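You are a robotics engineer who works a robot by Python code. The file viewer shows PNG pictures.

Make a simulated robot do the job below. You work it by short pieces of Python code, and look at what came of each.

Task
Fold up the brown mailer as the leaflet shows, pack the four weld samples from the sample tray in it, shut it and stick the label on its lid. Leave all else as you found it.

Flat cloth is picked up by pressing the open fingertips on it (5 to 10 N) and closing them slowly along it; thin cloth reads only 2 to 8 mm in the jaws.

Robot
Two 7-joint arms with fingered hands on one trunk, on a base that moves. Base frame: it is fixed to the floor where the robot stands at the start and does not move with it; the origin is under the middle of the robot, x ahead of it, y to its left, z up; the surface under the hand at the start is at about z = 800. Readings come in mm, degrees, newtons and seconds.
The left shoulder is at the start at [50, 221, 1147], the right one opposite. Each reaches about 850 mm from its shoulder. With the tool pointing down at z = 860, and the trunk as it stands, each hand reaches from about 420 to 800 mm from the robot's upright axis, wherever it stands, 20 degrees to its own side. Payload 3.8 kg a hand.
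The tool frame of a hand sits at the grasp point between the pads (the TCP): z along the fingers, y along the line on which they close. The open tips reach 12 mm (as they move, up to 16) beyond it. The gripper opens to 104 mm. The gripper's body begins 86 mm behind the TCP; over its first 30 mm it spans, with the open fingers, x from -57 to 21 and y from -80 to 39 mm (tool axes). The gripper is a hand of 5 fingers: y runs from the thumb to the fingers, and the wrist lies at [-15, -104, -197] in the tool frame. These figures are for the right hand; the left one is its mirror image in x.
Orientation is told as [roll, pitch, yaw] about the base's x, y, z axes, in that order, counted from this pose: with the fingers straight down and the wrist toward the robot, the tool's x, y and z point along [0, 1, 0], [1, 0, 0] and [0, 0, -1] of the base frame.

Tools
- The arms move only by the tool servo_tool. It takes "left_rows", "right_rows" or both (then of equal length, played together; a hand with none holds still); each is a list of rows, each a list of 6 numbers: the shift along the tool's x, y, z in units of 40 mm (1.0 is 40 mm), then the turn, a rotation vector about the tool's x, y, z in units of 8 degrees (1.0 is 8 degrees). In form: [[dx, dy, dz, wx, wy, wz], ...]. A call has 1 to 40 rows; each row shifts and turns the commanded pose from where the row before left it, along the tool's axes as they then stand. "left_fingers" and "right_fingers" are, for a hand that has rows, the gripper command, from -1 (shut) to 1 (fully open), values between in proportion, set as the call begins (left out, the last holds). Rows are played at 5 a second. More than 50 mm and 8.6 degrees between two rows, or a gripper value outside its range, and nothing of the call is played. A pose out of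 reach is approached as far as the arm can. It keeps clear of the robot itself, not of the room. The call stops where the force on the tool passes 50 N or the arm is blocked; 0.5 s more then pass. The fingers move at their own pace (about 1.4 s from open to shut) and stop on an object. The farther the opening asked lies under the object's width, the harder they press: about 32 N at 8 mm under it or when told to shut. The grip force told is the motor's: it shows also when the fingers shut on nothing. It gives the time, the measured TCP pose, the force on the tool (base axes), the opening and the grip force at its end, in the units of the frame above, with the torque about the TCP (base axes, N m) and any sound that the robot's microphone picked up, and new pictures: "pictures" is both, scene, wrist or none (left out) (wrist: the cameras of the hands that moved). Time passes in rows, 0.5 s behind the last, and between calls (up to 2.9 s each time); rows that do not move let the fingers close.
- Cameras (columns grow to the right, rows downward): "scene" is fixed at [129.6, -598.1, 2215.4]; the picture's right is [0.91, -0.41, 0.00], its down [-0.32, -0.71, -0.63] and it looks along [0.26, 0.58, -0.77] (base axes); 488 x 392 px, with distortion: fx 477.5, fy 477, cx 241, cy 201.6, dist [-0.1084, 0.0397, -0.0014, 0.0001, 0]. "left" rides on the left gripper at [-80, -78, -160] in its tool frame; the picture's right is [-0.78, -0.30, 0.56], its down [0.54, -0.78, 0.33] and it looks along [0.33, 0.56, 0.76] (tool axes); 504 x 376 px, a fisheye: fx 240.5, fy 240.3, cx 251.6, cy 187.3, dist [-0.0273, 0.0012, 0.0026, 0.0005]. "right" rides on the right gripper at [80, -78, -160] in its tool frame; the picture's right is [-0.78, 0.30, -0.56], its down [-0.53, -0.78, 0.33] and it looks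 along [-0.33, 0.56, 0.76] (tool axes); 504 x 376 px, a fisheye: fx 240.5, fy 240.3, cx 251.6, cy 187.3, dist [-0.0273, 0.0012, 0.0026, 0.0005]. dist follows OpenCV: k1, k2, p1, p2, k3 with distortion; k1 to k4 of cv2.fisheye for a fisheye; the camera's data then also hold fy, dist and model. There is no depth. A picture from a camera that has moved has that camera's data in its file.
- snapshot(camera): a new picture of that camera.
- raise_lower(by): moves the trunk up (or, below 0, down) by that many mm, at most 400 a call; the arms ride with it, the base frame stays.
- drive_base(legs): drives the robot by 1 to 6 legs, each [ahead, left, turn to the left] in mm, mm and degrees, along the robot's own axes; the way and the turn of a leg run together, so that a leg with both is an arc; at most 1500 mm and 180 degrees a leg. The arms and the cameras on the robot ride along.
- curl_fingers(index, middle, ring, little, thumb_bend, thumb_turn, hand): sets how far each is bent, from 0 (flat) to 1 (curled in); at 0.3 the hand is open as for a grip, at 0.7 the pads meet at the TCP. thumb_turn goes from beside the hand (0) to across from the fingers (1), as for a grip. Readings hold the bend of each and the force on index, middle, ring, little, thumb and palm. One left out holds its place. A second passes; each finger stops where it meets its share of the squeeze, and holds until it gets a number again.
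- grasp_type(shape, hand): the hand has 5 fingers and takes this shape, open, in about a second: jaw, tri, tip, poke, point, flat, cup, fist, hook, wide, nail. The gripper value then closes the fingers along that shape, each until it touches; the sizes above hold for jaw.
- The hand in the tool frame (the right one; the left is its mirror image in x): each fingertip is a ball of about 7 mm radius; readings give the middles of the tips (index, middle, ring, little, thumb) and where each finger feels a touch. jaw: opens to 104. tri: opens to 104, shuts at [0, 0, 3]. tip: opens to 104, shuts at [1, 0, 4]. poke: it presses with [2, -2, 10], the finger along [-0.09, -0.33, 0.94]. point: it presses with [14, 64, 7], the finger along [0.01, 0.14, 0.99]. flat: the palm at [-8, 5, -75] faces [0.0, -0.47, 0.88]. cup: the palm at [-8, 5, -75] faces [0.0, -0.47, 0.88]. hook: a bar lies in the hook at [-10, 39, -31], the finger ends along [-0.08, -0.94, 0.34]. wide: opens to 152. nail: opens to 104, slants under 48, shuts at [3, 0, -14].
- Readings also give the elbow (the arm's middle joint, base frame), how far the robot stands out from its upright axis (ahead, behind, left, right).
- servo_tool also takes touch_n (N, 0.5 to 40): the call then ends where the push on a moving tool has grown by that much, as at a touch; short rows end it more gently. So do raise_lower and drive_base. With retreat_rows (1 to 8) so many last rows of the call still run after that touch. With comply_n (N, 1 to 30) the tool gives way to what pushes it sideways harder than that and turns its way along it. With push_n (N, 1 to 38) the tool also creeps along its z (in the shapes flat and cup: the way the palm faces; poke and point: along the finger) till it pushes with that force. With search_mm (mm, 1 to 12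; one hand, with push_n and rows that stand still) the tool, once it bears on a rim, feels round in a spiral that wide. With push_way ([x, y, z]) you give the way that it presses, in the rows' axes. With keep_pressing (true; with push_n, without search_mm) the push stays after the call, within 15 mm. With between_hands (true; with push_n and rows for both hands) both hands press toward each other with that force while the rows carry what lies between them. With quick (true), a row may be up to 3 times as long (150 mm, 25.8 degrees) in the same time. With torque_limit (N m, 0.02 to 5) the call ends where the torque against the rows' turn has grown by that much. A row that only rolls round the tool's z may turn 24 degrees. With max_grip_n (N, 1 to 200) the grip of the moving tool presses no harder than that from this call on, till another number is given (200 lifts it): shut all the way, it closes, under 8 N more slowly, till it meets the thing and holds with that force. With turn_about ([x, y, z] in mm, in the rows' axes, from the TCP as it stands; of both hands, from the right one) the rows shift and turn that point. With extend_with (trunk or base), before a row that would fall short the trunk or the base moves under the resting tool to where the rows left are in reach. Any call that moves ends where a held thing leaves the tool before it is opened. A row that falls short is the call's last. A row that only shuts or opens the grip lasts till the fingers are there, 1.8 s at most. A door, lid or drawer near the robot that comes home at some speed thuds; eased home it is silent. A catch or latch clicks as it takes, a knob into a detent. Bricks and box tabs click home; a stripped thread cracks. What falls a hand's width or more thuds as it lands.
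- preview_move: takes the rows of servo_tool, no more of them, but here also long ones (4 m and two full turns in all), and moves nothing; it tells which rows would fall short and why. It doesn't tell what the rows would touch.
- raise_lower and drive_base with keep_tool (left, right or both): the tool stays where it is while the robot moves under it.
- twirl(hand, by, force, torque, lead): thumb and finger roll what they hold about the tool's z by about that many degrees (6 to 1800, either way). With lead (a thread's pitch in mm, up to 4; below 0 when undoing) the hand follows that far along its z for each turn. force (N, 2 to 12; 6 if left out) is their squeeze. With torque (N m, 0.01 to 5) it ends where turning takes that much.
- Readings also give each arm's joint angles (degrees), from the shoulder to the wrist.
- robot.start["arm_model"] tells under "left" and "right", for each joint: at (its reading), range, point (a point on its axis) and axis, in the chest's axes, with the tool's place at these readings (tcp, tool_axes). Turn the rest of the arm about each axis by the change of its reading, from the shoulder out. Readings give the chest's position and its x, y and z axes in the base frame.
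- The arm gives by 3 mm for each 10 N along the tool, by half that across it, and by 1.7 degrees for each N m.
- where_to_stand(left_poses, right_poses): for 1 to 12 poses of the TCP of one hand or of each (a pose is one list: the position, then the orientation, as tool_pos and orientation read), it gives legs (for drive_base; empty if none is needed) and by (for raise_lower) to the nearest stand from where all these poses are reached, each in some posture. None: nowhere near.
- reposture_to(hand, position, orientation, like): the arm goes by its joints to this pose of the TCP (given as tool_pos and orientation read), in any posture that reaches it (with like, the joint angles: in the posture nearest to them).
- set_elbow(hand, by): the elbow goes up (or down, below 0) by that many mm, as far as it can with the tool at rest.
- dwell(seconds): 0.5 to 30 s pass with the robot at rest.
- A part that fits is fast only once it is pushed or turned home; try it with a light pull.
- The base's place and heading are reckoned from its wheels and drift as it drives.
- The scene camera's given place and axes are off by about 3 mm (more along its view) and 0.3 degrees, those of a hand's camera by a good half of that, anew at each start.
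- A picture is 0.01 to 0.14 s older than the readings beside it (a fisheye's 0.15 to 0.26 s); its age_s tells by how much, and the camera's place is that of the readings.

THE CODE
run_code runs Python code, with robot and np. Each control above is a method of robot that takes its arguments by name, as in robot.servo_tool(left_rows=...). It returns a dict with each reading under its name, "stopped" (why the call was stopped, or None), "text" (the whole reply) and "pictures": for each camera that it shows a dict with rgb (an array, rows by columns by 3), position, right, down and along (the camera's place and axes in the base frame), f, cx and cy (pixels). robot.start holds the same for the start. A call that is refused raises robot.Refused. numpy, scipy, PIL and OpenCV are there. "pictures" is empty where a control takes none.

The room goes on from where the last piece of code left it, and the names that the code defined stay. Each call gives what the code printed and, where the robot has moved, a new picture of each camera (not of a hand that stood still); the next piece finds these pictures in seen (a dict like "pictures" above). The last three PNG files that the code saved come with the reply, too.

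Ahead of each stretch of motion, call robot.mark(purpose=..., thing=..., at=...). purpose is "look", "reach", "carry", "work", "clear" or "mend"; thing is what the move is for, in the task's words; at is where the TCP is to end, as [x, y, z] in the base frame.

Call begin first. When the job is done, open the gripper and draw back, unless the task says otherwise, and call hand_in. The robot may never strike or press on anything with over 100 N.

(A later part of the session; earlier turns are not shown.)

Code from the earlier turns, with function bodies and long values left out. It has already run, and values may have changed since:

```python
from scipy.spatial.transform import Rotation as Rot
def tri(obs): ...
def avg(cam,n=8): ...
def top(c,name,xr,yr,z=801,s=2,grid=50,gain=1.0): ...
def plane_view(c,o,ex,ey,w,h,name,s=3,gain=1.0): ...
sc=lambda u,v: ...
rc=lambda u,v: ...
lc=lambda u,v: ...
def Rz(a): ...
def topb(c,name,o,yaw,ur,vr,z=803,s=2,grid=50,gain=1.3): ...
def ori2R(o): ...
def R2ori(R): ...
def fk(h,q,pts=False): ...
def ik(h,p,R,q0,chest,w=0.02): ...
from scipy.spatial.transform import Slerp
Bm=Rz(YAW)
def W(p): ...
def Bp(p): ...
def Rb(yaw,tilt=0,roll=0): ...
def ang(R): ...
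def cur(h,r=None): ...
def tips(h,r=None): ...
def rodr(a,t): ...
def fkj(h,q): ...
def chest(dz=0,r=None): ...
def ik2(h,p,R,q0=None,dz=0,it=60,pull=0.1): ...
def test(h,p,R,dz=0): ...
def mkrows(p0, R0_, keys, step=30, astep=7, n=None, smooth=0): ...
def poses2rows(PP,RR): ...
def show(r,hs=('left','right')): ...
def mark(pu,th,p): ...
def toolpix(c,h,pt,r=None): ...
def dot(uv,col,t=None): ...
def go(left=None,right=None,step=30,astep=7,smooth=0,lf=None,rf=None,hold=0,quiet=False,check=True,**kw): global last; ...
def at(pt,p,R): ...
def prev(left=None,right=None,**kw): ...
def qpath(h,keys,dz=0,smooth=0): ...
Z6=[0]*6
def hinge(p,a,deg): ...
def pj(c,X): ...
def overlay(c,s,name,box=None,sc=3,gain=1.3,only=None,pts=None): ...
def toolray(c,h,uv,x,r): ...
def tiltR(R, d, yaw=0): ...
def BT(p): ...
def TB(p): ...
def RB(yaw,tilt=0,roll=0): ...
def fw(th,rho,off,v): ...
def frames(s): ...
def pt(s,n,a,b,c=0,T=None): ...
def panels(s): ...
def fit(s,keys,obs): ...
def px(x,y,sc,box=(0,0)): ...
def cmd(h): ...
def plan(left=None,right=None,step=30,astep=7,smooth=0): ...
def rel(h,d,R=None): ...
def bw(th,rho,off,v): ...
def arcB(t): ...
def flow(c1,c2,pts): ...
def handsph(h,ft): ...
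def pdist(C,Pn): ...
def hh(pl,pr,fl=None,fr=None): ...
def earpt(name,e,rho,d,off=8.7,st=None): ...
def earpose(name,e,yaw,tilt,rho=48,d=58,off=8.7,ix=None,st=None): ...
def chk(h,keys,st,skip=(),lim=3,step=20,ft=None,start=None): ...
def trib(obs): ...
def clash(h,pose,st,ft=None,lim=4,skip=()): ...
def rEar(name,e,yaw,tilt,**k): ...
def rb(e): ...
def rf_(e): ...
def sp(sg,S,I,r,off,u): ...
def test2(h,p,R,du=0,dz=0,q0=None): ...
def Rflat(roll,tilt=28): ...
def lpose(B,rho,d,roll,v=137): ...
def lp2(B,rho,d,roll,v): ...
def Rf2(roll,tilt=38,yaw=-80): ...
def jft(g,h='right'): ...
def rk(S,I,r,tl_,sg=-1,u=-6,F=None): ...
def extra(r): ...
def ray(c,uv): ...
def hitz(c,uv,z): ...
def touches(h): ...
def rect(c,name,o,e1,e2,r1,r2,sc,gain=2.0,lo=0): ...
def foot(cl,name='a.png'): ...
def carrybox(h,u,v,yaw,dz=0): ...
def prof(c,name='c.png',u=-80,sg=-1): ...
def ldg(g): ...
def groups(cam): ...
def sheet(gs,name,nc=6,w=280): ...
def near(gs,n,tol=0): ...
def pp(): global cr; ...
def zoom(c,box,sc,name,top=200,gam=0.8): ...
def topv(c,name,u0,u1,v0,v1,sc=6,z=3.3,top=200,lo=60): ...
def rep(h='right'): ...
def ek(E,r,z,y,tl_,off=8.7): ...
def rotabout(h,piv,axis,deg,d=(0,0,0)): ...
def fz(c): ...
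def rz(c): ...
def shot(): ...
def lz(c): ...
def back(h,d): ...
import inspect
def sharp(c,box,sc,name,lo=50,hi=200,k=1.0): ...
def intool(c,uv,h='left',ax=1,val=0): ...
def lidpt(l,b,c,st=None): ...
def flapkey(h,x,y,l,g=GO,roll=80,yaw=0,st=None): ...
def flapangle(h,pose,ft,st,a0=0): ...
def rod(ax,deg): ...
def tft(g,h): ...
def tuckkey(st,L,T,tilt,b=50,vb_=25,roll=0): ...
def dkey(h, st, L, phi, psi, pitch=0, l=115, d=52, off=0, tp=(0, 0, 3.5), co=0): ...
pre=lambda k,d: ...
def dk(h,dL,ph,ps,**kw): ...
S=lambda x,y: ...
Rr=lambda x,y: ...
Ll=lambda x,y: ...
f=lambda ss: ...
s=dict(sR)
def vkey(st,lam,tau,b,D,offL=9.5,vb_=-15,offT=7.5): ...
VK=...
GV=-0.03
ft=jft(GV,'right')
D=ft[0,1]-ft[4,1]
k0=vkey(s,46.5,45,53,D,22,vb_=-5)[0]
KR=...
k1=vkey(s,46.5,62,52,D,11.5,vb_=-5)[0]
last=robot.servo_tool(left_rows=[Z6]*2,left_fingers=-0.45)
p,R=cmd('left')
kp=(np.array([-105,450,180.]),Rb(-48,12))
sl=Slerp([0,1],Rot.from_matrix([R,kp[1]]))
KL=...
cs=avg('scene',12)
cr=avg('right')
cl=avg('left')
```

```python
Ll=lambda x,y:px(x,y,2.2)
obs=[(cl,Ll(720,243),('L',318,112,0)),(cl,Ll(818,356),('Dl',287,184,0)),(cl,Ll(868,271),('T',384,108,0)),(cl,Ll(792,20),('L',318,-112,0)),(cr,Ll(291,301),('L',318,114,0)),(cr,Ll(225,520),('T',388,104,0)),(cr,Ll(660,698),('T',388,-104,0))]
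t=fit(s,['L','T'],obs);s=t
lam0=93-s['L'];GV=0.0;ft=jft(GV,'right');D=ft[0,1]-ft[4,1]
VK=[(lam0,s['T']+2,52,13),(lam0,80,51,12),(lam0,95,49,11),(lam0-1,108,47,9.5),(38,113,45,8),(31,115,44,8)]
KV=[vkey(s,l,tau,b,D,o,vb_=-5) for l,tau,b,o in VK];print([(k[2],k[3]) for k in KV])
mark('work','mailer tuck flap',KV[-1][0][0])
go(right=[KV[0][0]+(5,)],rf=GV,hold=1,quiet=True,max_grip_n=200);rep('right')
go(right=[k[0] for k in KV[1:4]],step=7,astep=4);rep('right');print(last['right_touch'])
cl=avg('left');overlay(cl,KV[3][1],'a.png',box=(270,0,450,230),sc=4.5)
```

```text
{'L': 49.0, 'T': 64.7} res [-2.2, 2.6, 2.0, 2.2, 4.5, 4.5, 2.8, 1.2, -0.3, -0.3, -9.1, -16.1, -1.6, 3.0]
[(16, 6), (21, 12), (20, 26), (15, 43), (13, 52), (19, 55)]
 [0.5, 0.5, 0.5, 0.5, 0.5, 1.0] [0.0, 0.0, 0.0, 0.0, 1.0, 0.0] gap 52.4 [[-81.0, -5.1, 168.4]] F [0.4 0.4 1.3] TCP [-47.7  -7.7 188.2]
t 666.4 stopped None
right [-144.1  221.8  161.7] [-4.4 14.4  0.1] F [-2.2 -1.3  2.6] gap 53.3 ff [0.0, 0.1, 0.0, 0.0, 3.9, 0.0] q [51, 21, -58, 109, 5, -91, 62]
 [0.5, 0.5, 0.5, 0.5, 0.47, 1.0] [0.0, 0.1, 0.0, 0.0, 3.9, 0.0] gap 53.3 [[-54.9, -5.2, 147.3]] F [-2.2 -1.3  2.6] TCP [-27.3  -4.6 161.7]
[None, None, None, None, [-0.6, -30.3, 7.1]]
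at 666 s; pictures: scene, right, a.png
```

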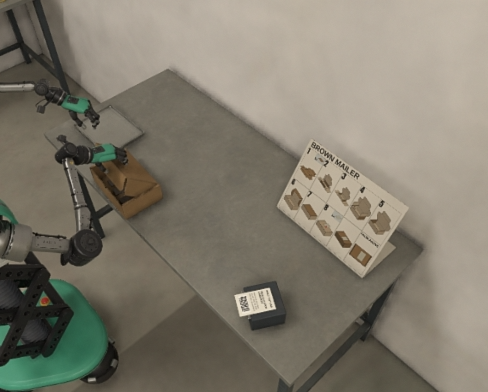

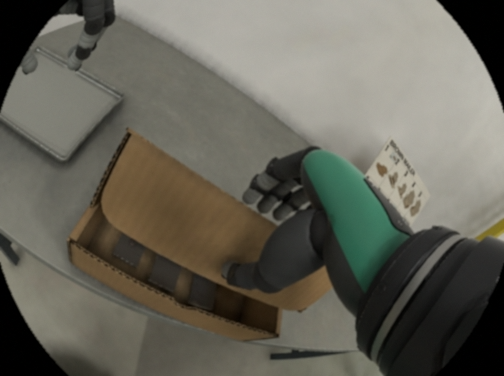

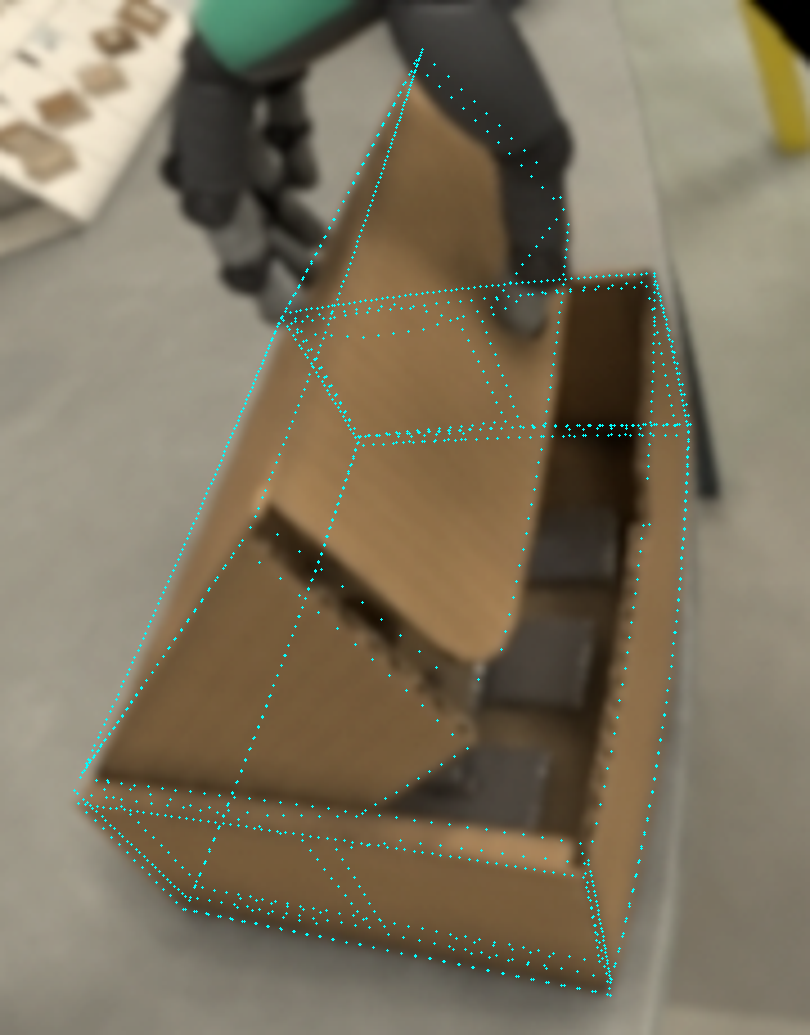

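```python
mark('work','mailer lid',KV[-1][0][0])
go(right=[k[0] for k in KV[4:]],step=7,astep=4);rep('right');print(last['right_touch'])
cl=avg('left');overlay(cl,dict(KV[-1][1],T=108),'a.png',box=(270,0,450,230),sc=4.5);cr=avg('right');overlay(cr,dict(KV[-1][1],T=108),'b.png',box=(40,100,360,376),sc=3.3)
```

```text
t 667.9 stopped None
right [-150.1  221.1  134. ] [-4.8 19.  -0.2] F [-2.9  0.1  2.5] gap 52.7 ff [0.8, 0.8, 0.1, 0.0, 3.9, 0.0] q [48, 24, -62, 111, -2, -87, 67]
 [0.5, 0.5, 0.5, 0.5, 0.5, 1.0] [0.8, 0.8, 0.1, 0.0, 3.9, 0.0] gap 52.7 [[-3.9, 0.2, 136.6], [-3.4, -17.8, 136.7], [-59.7, -5.0, 118.7]] F [-2.9  0.1  2.5] TCP [-33.3  -5.8 134. ]
[[6.2, 28.6, 7.1], [-11.8, 29.2, 7.2], None, None, [0.6, -30.0, 5.9]]
at 668 s; pictures: scene, right, a.png, b.png
```

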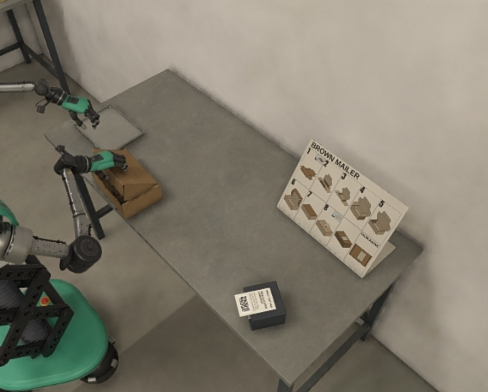

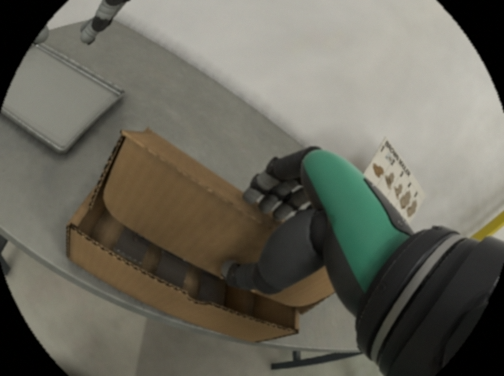

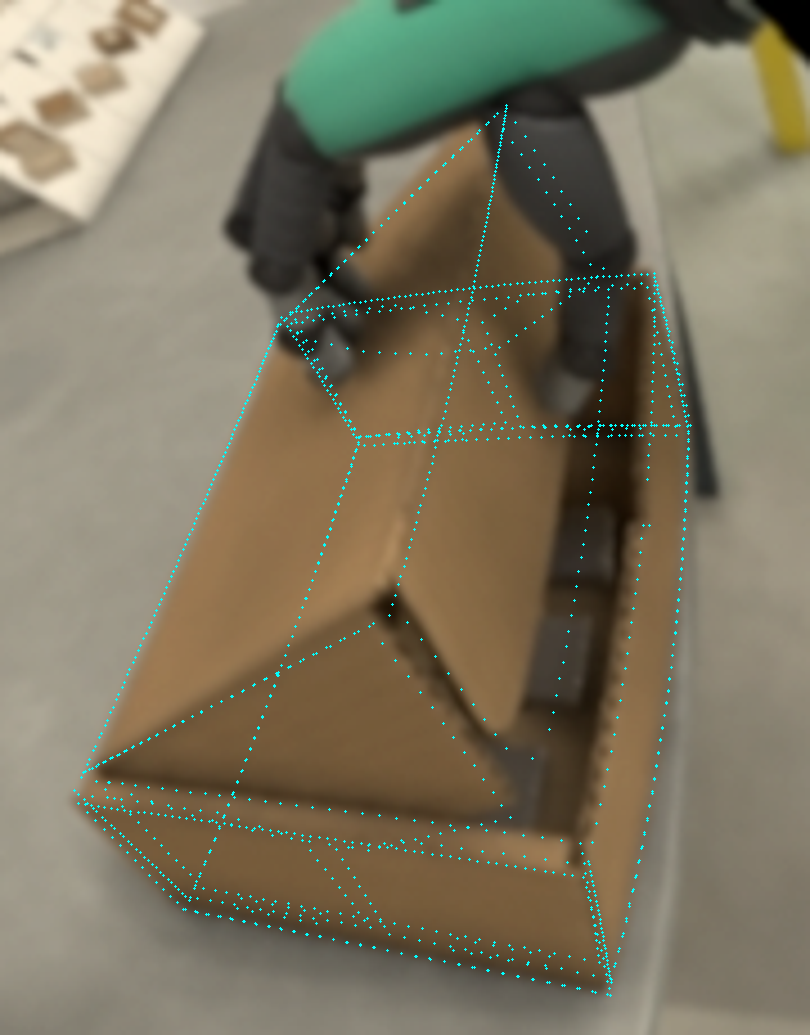

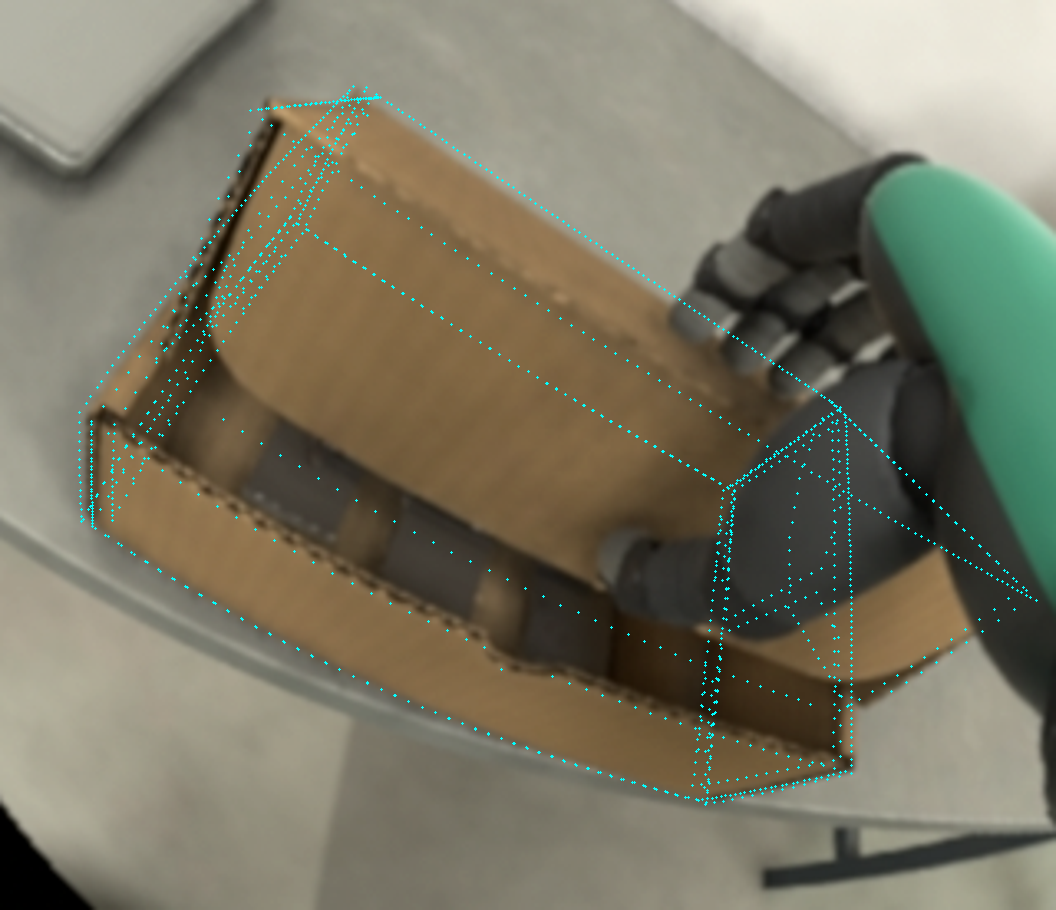

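```python
VK=[(26,111,42,8),(19.5,107,39,8)]
KV=[vkey(s,l,tau,b,D,o,vb_=-5) for l,tau,b,o in VK];print([(k[2],k[3]) for k in KV],clash('right',KV[-1][0],KV[-1][1],lim=6))
go(right=[k[0] for k in KV],step=7,astep=4);rep('right');print(last['right_touch'])
cl=avg('left');overlay(cl,dict(KV[-1][1],T=106),'a.png',box=(270,0,450,230),sc=4.5);cr=avg('right');zoom(cr,(40,100,360,376),3.3,'b.png')
```

```text
[(22, 53), (26, 51)] ['L/mt -2', 'T/tt -0']
t 669.4 stopped None
right [-162.   223.8  113.5] [-4.2 25.9 -0. ] F [ 0.2 -1.6  4.4] gap 54.3 ff [2.8, 2.9, 0.9, 0.0, 3.8, 0.0] q [44, 26, -67, 113, -14, -84, 73]
 [0.48, 0.48, 0.5, 0.53, 0.5, 1.0] [2.8, 2.9, 0.9, 0.0, 3.8, 0.0] gap 54.3 [[-14.5, 2.5, 121.1], [-9.8, -16.9, 119.2], [-17.8, -31.2, 122.3], [-69.1, -3.4, 95.2]] F [ 0.2 -1.6  4.4] TCP [-45.3  -4.  113.5]
[[6.4, 31.1, 6.6], [-13.0, 34.4, 10.4], [-27.3, 28.5, 4.1], None, [0.7, -29.4, 6.1]]
at 669 s; pictures: scene, right, a.png, b.png
```

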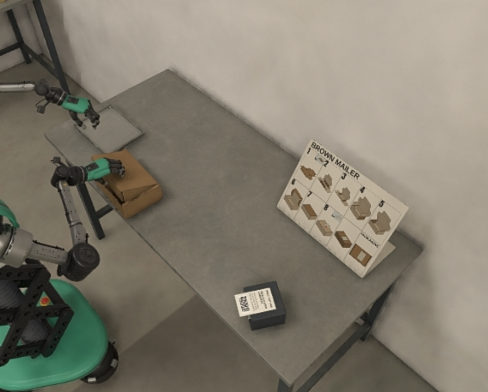

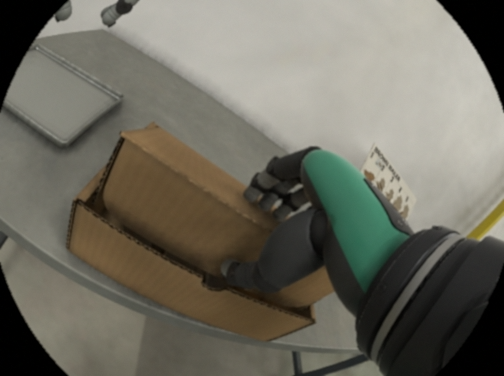

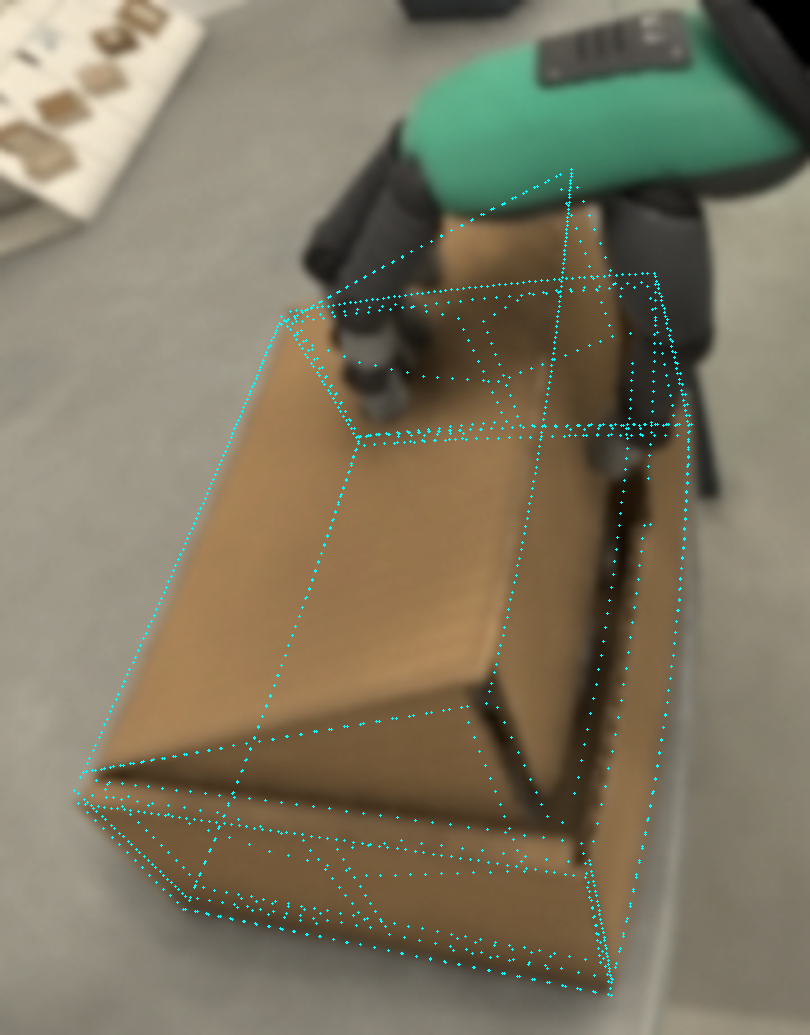

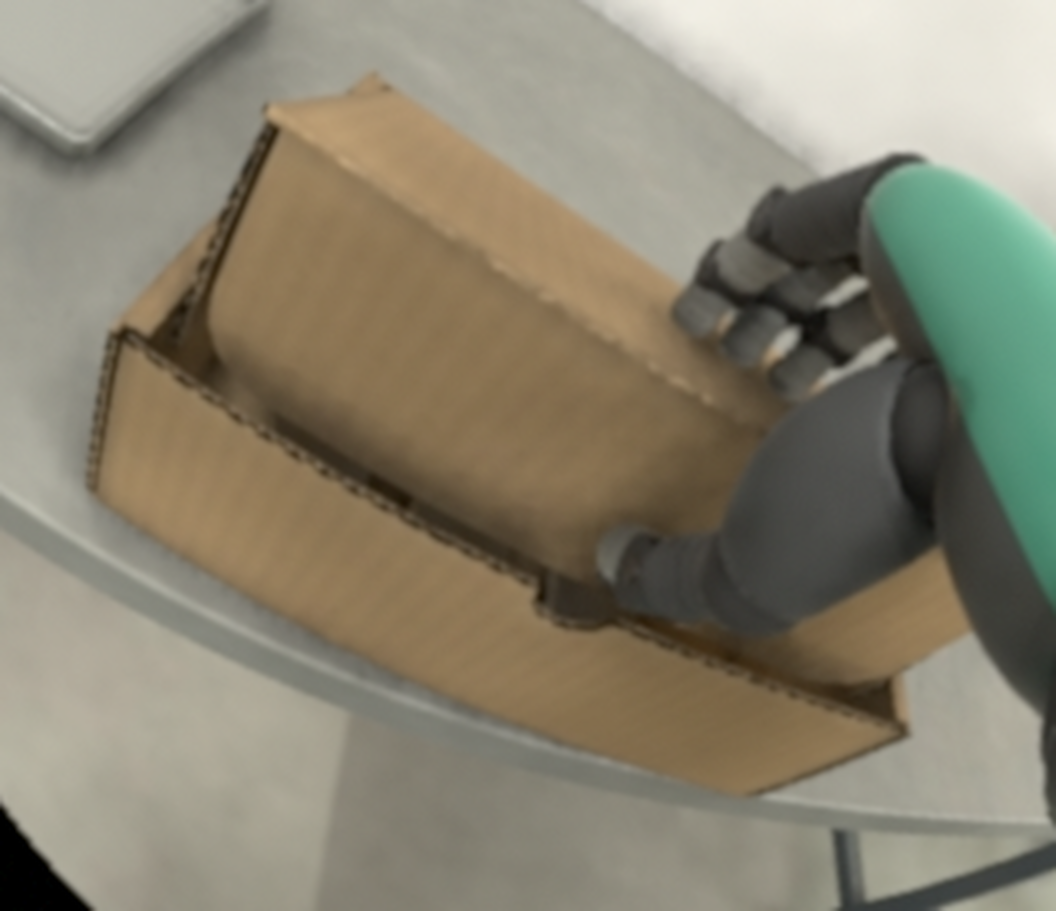

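```python
def fkey(lam,a,g,tilt,off=9.5,vb_=-5):
    t=dict(s,L=93-lam,T=95);f=jft(g,'right')
    return at((0,f[:2,1].mean(),3.8),pt(t,'L',318-a,vb_,-off),Rb(s['yaw'],tilt)),t
G2=0.5
k,t=fkey(19.5,50,G2,18,off=8)
go(right=[k+(6,)],rf=G2,quiet=True,astep=4);rep('right')
FK=[fkey(15,49,G2,11)[0],fkey(9,48,G2,7)[0],fkey(3,47,G2,5)[0]]
for k,l in zip(FK,(15,9,3)): print(clash('right',k,dict(s,L=93-l,T=93),lim=5))
go(right=FK,step=6,astep=4);rep('right');print(last['right_touch'])
cl=avg('left');zoom(cl,(270,0,450,230),4.5,'a.png');cr=avg('right');zoom(cr,(40,100,360,376),3.3,'b.png')
```

```text
[0.4, 0.4, 0.41, 0.46, 0.42, 0.99] [0.1, 0.1, 0.0, 0.1, 0.0, 0.0] gap 75.1 [] F [-0.6  0.5  0.5] TCP [-59.8  -4.9 113.5]
['L/mt 0']
['L/mt 0']
['L/it 0']
t 671.8 stopped None
right [-187.8  224.2   95.3] [-4.7  5.4  0. ] F [ 2.  -0.5  3.7] gap 78.2 ff [0.1, 3.8, 0.0, 0.1, 0.0, 0.0] q [45, 22, -59, 110, 8, -92, 64]
 [0.41, 0.4, 0.4, 0.42, 0.39, 0.99] [0.1, 3.8, 0.0, 0.1, 0.0, 0.0] gap 78.2 [[-22.5, -15.5, 87.4]] F [ 2.  -0.5  3.7] TCP [-71.1  -5.6  95.3]
[None, [-9.6, 47.7, 12.4], None, None, None]
at 672 s; pictures: scene, right, a.png, b.png
```

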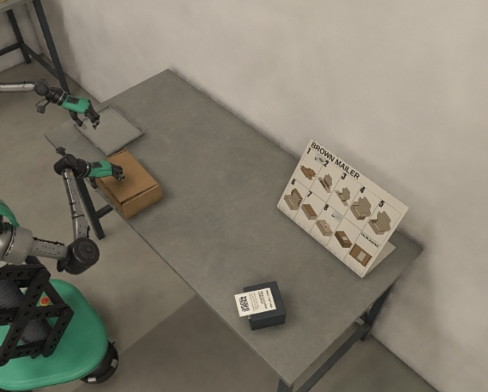

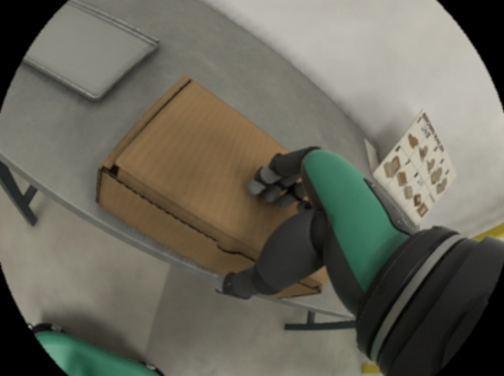

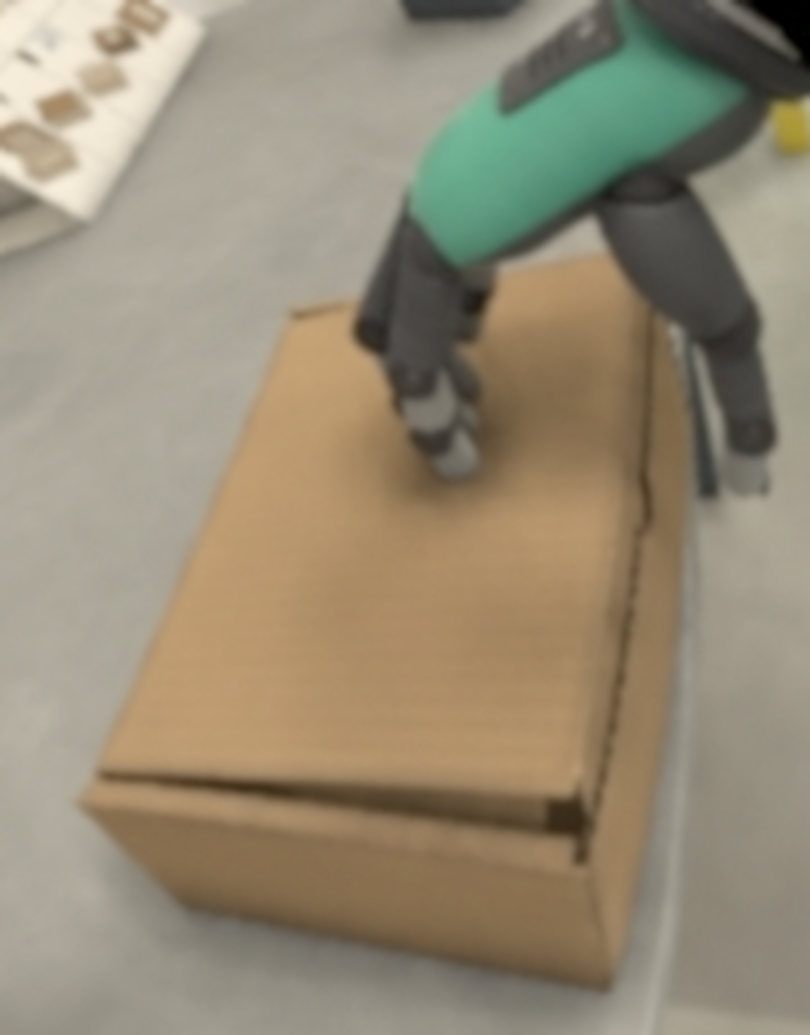

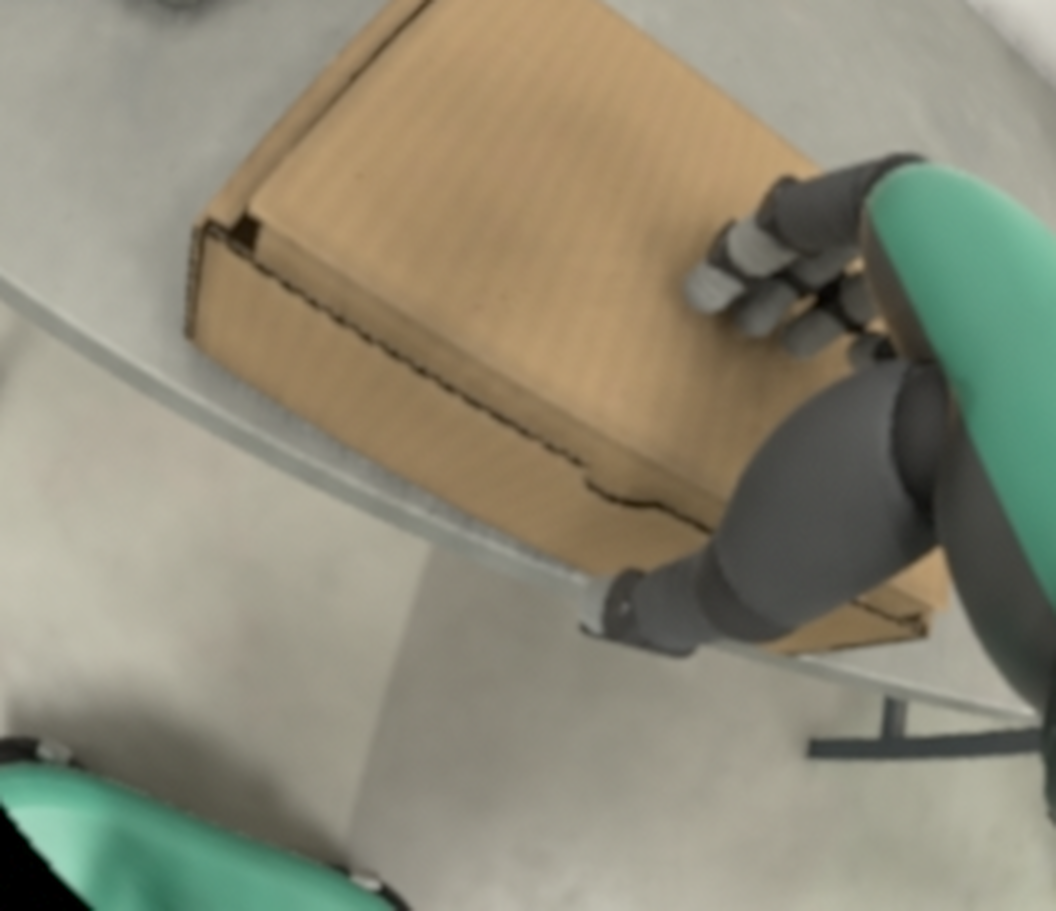

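```python
p,R=cmd('right')
go(right=[(p+[0,0,-17],R,2.5)],touch_n=10);rep('right');print(last['right_touch'],cmd('right')[0])
cl=avg('left');zoom(cl,(270,0,450,230),4.5,'a.png');cr=avg('right');zoom(cr,(40,60,360,336),3.3,'b.png')
```

```text
t 673.7 stopped None
right [-189.7  224.5   84.2] [-4.7  6.   0.1] F [-2.3  0.1 11.2] gap 77.2 ff [0.0, 11.1, 0.0, 0.1, 0.0, 0.0] q [44, 22, -60, 109, 6, -90, 65]
 [0.4, 0.42, 0.4, 0.42, 0.39, 0.99] [0.0, 11.1, 0.0, 0.1, 0.0, 0.0] gap 77.2 [[-27.5, -15.5, 77.7]] F [-2.3  0.1 11.2] TCP [-73.   -5.4  84.2]
[None, [-9.8, 44.7, 11.2], None, None, None] [-188.64809325  224.72001485   77.78530837]
at 674 s; pictures: scene, right, a.png, b.png
```

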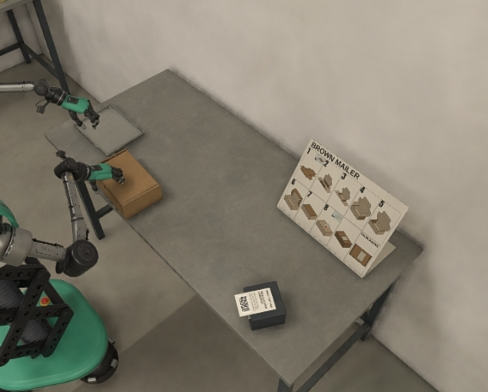

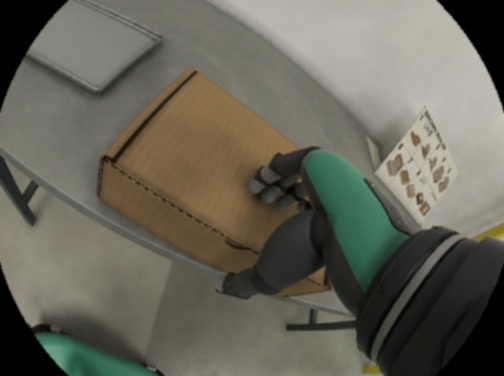

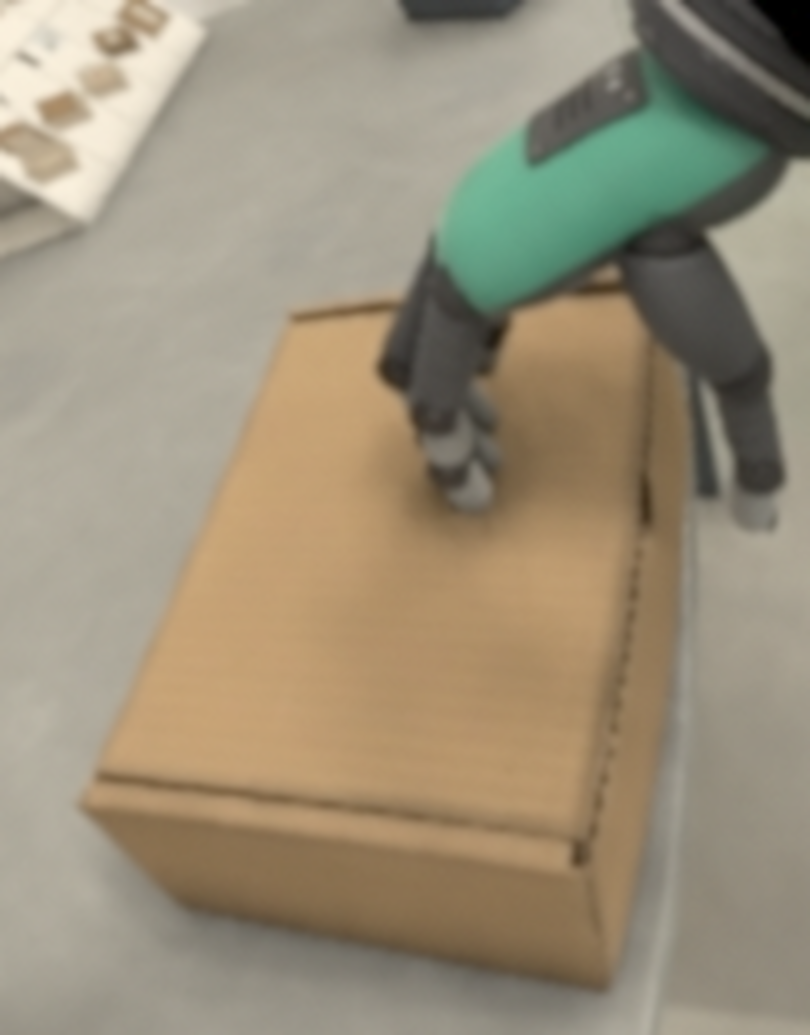

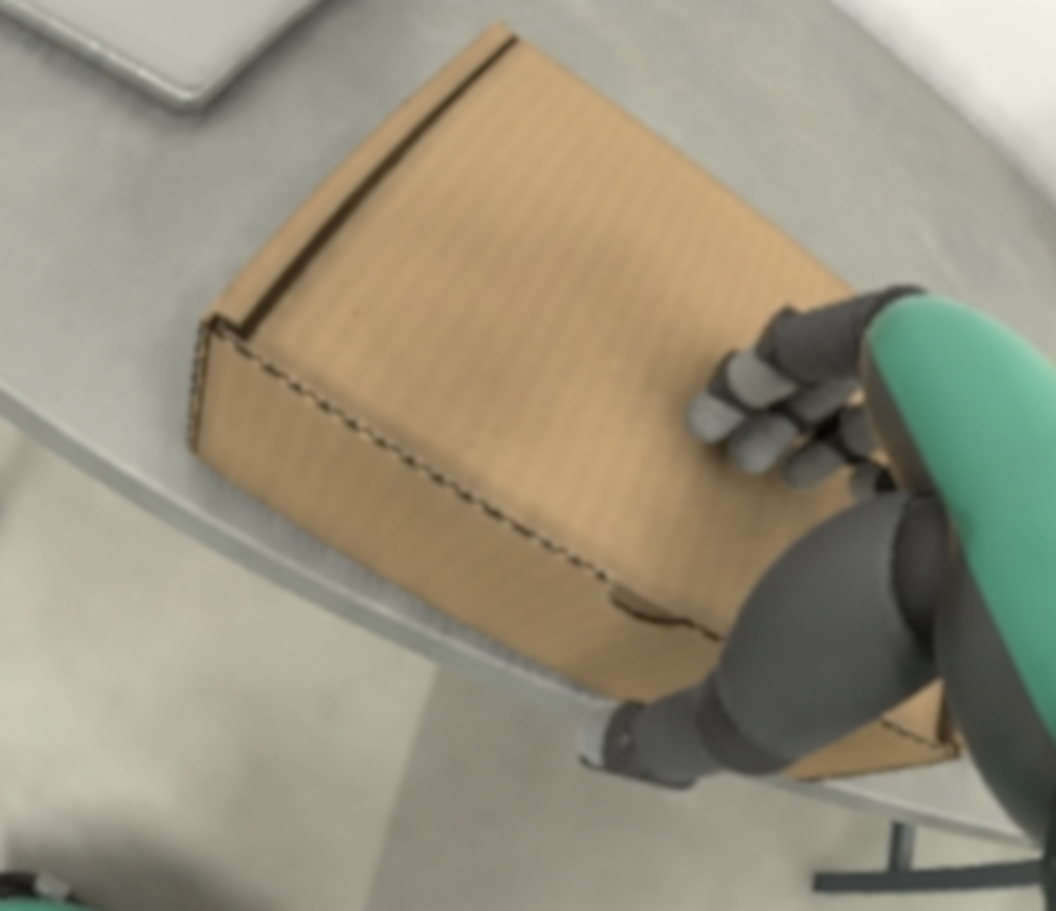

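```python
s.update(L=93.8,T=90,Dl=90,Dr=90)
f=np.array(last['right_fingertips']);th=f[4]
R1=Rb(s['yaw'],24);bp=lambda u,v,z:pt(s,'base',u,v,z-1.7)
p,R=cmd('right')
KP=[(p+[0,0,17],R,9),at(th,bp(-104,-6,61),R1)+(9,),at(th,bp(-89+22,-6,60),R1)+(8,)]
for k in KP[1:2]: print(np.round(k[0]),clash('right',k,s,lim=6))
print(clash('right',KP[2],dict(s,u=s['u']+22),lim=6))
mark('mend','brown mailer',KP[-1][0])
go(right=KP,smooth=1,astep=5);rep('right')
cl=avg('left');s.update(u=s['u']+19);overlay(cl,s,'a.png',box=(250,0,450,230),sc=4.3,only=['base','L','F','Sl','Sr'])
```

```text
[-179.  224.   83.] []
['F/tt -2']
t 676.4 stopped None
right [-144.1  221.1   80.6] [-4.4 22.6 -0.2] F [-4.  -0.  -0.1] gap 77.3 ff [0.1, 0.1, 0.1, 0.0, 4.0, 0.0] q [43, 24, -66, 106, -11, -79, 72]
 [0.4, 0.4, 0.4, 0.41, 0.4, 0.99] [0.1, 0.1, 0.1, 0.0, 4.0, 0.0] gap 77.3 [[-65.3, -6.3, 59.4]] F [-4.  -0.  -0.1] TCP [-27.3  -5.3  80.6]
at 676 s; pictures: scene, right, a.png
```

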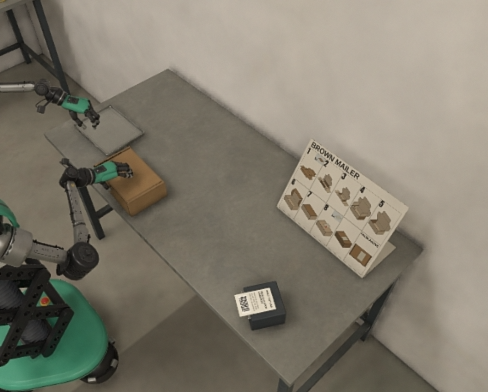

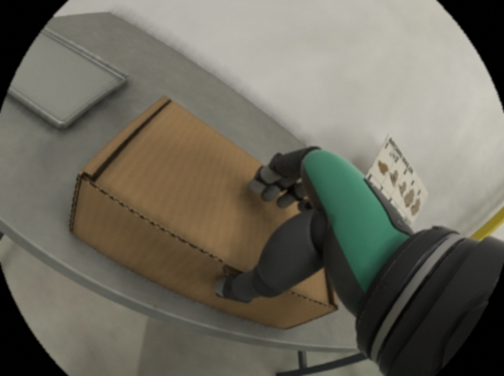

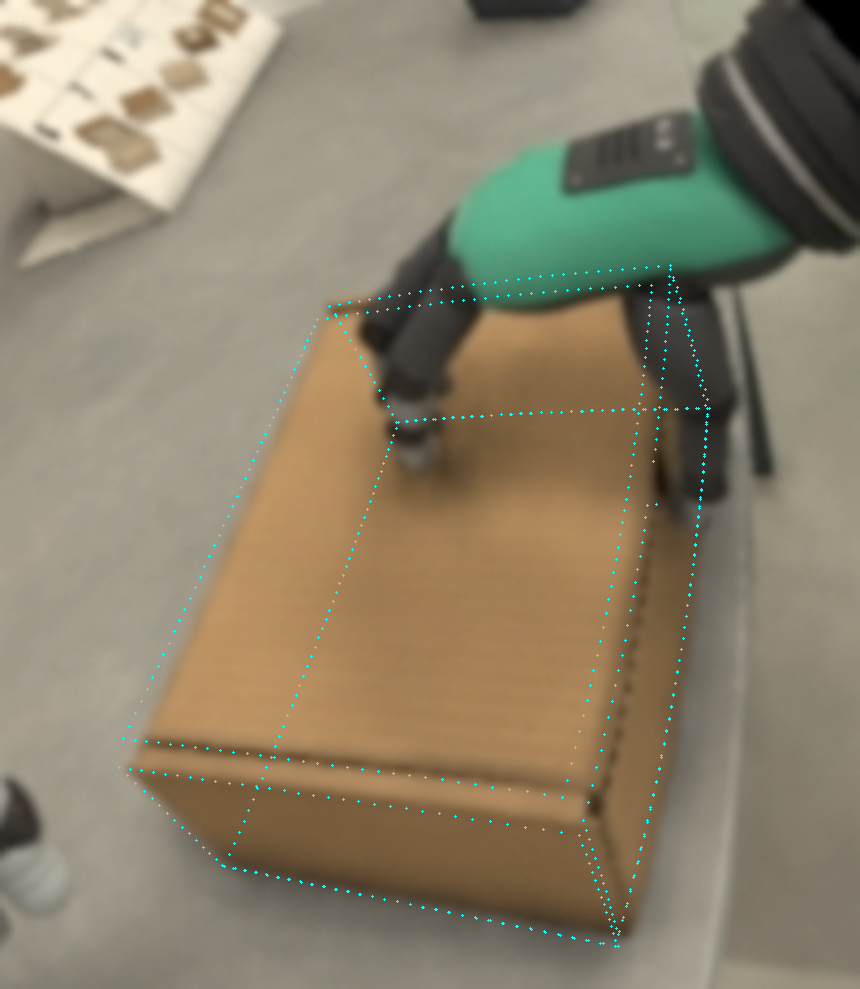

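```python
p,R=cmd('right')
hd=np.radians(-29.4);dl=np.array([np.cos(hd),np.sin(hd),0]);NE=np.array([-164,-470,77.])
kp=(NE-55*dl+[0,0,14],Rb(-29.4,72))
KR=[(p+[-14,-2,16],R,12),(p+[-35,-50,62],Rb(-6,28)),(np.array([-195,-50,160.]),Rb(-14,42),40),(np.array([-222,-330,135.]),Rb(-25,62),40),(kp[0]+[-14,22,14],kp[1],25),kp+(15,)]
chk('right',KR,s,lim=8);prev(right=KR,smooth=2);test2('right',NE+dl*20,Rb(-29.4,85))
```

```text
[-46.  -7.  81.] [-4.4 22.6 -0.2] ['F/tt -1', 'L/mt 7', 'T/tt 8']
   [-53.  -9.  90.] [-4.4 22.6 -0.2] ['F/tt 6']
  nearest to other hand ('cam', 'cam', 160)
23 rows: every row is in reach
right [-147. -480.   77.] [-29.4  85.    0. ] du 0 dz 0 err 80 [  36.   47.  -46.   19. -110.  -66.  170.] elbow [-520. -175.  226.] wrist [-342. -371.   30.] d621
at 676 s; pictures: scene
```

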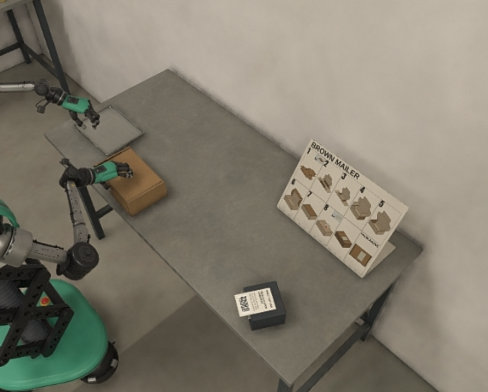

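```python
def pose6(p,R): return np.round(W(p)).tolist()+np.round(R2ori(Bm@R),1).tolist() if 'R2ori' in globals() else None
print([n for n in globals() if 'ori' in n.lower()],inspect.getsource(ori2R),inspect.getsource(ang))
for dz in (-80,-120,-160):
    test2('right',NE+dl*18,Rb(-29.4,82),dz=dz);test2('right',[-140,205,100],Rb(-4,55),dz=dz);test2('left',[-60,215,85],Rb(-60,10),dz=dz)
```

```text
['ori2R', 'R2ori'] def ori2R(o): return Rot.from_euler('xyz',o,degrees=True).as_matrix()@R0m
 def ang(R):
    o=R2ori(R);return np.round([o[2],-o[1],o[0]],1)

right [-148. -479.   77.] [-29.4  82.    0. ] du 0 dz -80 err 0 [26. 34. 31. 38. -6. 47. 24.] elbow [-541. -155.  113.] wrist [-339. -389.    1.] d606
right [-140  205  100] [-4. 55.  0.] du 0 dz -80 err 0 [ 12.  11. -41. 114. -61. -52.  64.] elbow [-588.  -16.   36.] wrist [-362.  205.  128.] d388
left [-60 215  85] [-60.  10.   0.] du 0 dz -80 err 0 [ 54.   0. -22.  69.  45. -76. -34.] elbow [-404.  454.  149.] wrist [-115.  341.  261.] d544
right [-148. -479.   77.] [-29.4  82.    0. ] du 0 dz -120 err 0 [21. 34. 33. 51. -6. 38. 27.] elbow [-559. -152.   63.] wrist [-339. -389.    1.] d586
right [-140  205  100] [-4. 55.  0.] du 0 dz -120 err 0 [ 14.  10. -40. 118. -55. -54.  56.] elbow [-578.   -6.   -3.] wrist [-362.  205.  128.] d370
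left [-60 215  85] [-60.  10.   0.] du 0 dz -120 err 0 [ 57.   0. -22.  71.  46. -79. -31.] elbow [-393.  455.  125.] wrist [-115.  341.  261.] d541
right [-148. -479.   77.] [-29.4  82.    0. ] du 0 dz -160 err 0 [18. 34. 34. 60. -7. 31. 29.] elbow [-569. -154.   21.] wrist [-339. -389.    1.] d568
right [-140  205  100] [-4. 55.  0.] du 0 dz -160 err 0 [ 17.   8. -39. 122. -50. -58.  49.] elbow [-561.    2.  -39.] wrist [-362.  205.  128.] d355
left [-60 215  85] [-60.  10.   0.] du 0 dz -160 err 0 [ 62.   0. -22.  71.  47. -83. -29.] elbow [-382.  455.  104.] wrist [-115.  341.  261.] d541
at 676 s; pictures: none, as the robot has not moved
```

```python
p,R=cmd('right')
KR=[(p+[-14,-2,16],R,12),(p+[-35,-50,70],Rb(-6,28)),(np.array([-195,-50,195.]),Rb(-14,42),42),(np.array([-215,-330,222.]),Rb(-25,62),42),(kp[0]+[0,0,135],kp[1],25)]
mark('reach','label',kp[0])
go(right=KR,smooth=2,rf=0.0)
last=robot.grasp_type(shape='tri',hand='right')
last=robot.raise_lower(by=-130,keep_tool='left');show(last);print(extra(last),Bp(last['chest position']))
cr=avg('right',12);cs=avg('scene',8);CR2=cr
zoom(cr,(0,0,504,376),2.2,'b.png',top=255,gam=1);zoom(cs,(150,240,320,370),5,'c.png',top=230)
```

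```text
t 681.1 stopped None
right [-212.3 -443.7  224.9] [-30.   72.2   1. ] F [ 0.4 -0.3  1.5] gap 51.6 ff [0.0, 0.0, 0.0, 0.1, 0.0, 0.0] q [23, 96, -64, 87, -61, -66, 167]
t 684.5 stopped None
left [-105.3  449.1  182.9] [-48.2  12.    0.6] F [ 0.4 -0.6  0.1] gap 28.7 ff [0.0, 0.1, 0.1, 0.1, 0.0, 0.0] q [114, 70, -86, 105, 108, -54, -15]
right [-212.7 -445.4   94.8] [-30.2  72.2   1. ] F [-0.3  0.3  0.6] gap 97.6 ff [0.0, 0.1, 0.0, 0.1, 0.0, 0.1] q [24, 105, -64, 94, -58, -73, 172]
[] [-637.40790701  243.41084626  271.        ]
at 685 s; pictures: scene, right, b.png, c.png
```

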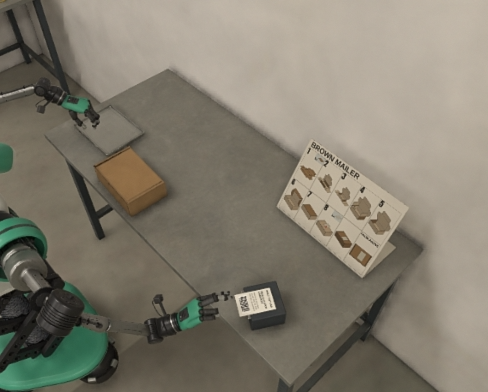

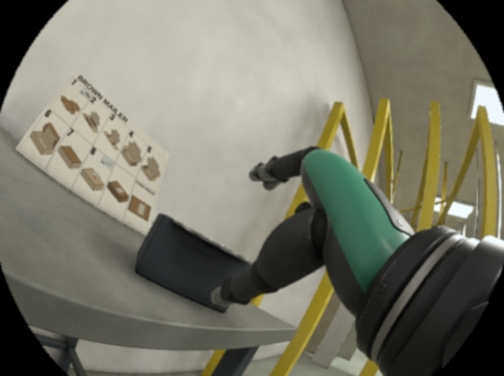

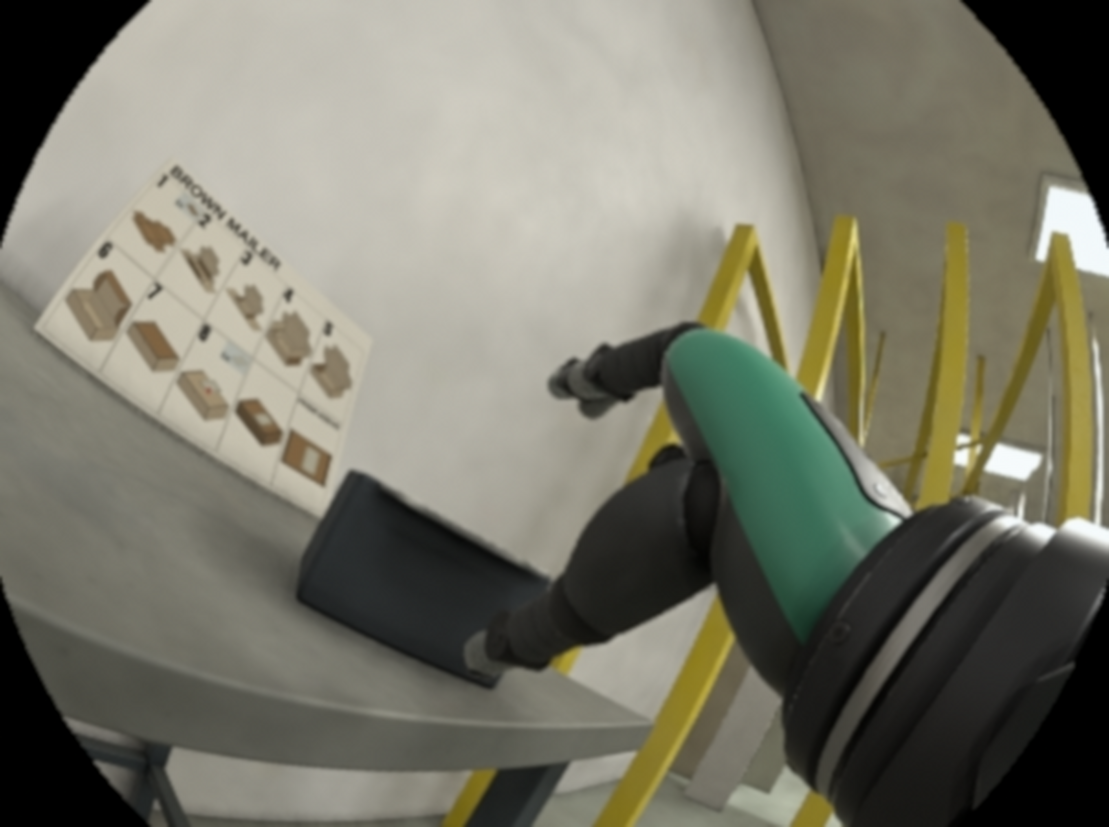

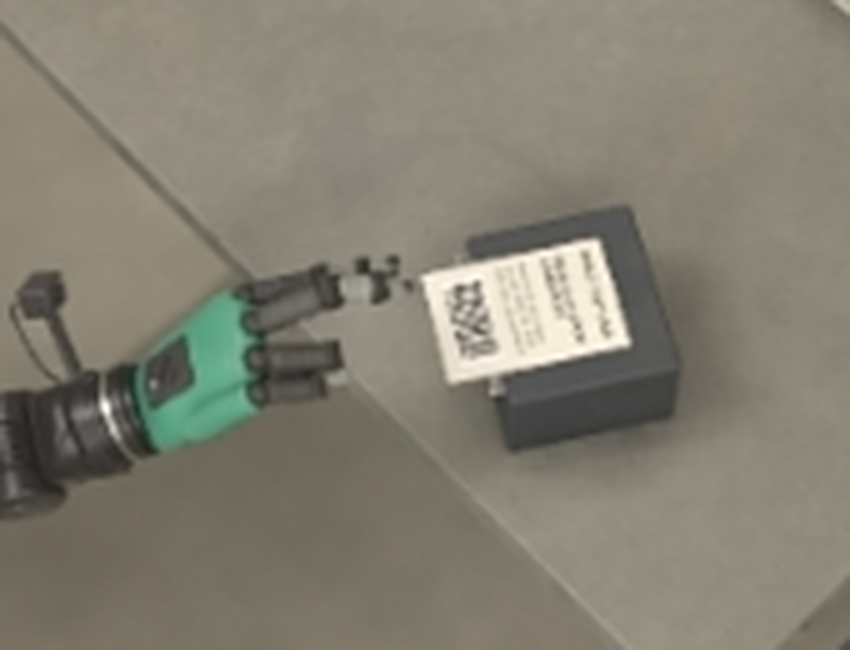

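```python
cs=avg('scene',24);cr=avg('right',24);CR2=cr
sharp(cs,(228,274,292,336),15,'c.png',lo=30,hi=255,k=0.7)
zoom(cr,(125,200,265,325),8,'b.png',top=200,gam=0.6)
print(Bp(cr['position']))
kq=(NE+dl*16,Rb(-29.4,80));prev(right=[kq],step=10)
```

```text
[-326.15777446 -286.45126315   69.        ]
8 rows: every row is in reach
at 690 s; pictures: scene, c.png, b.png
```

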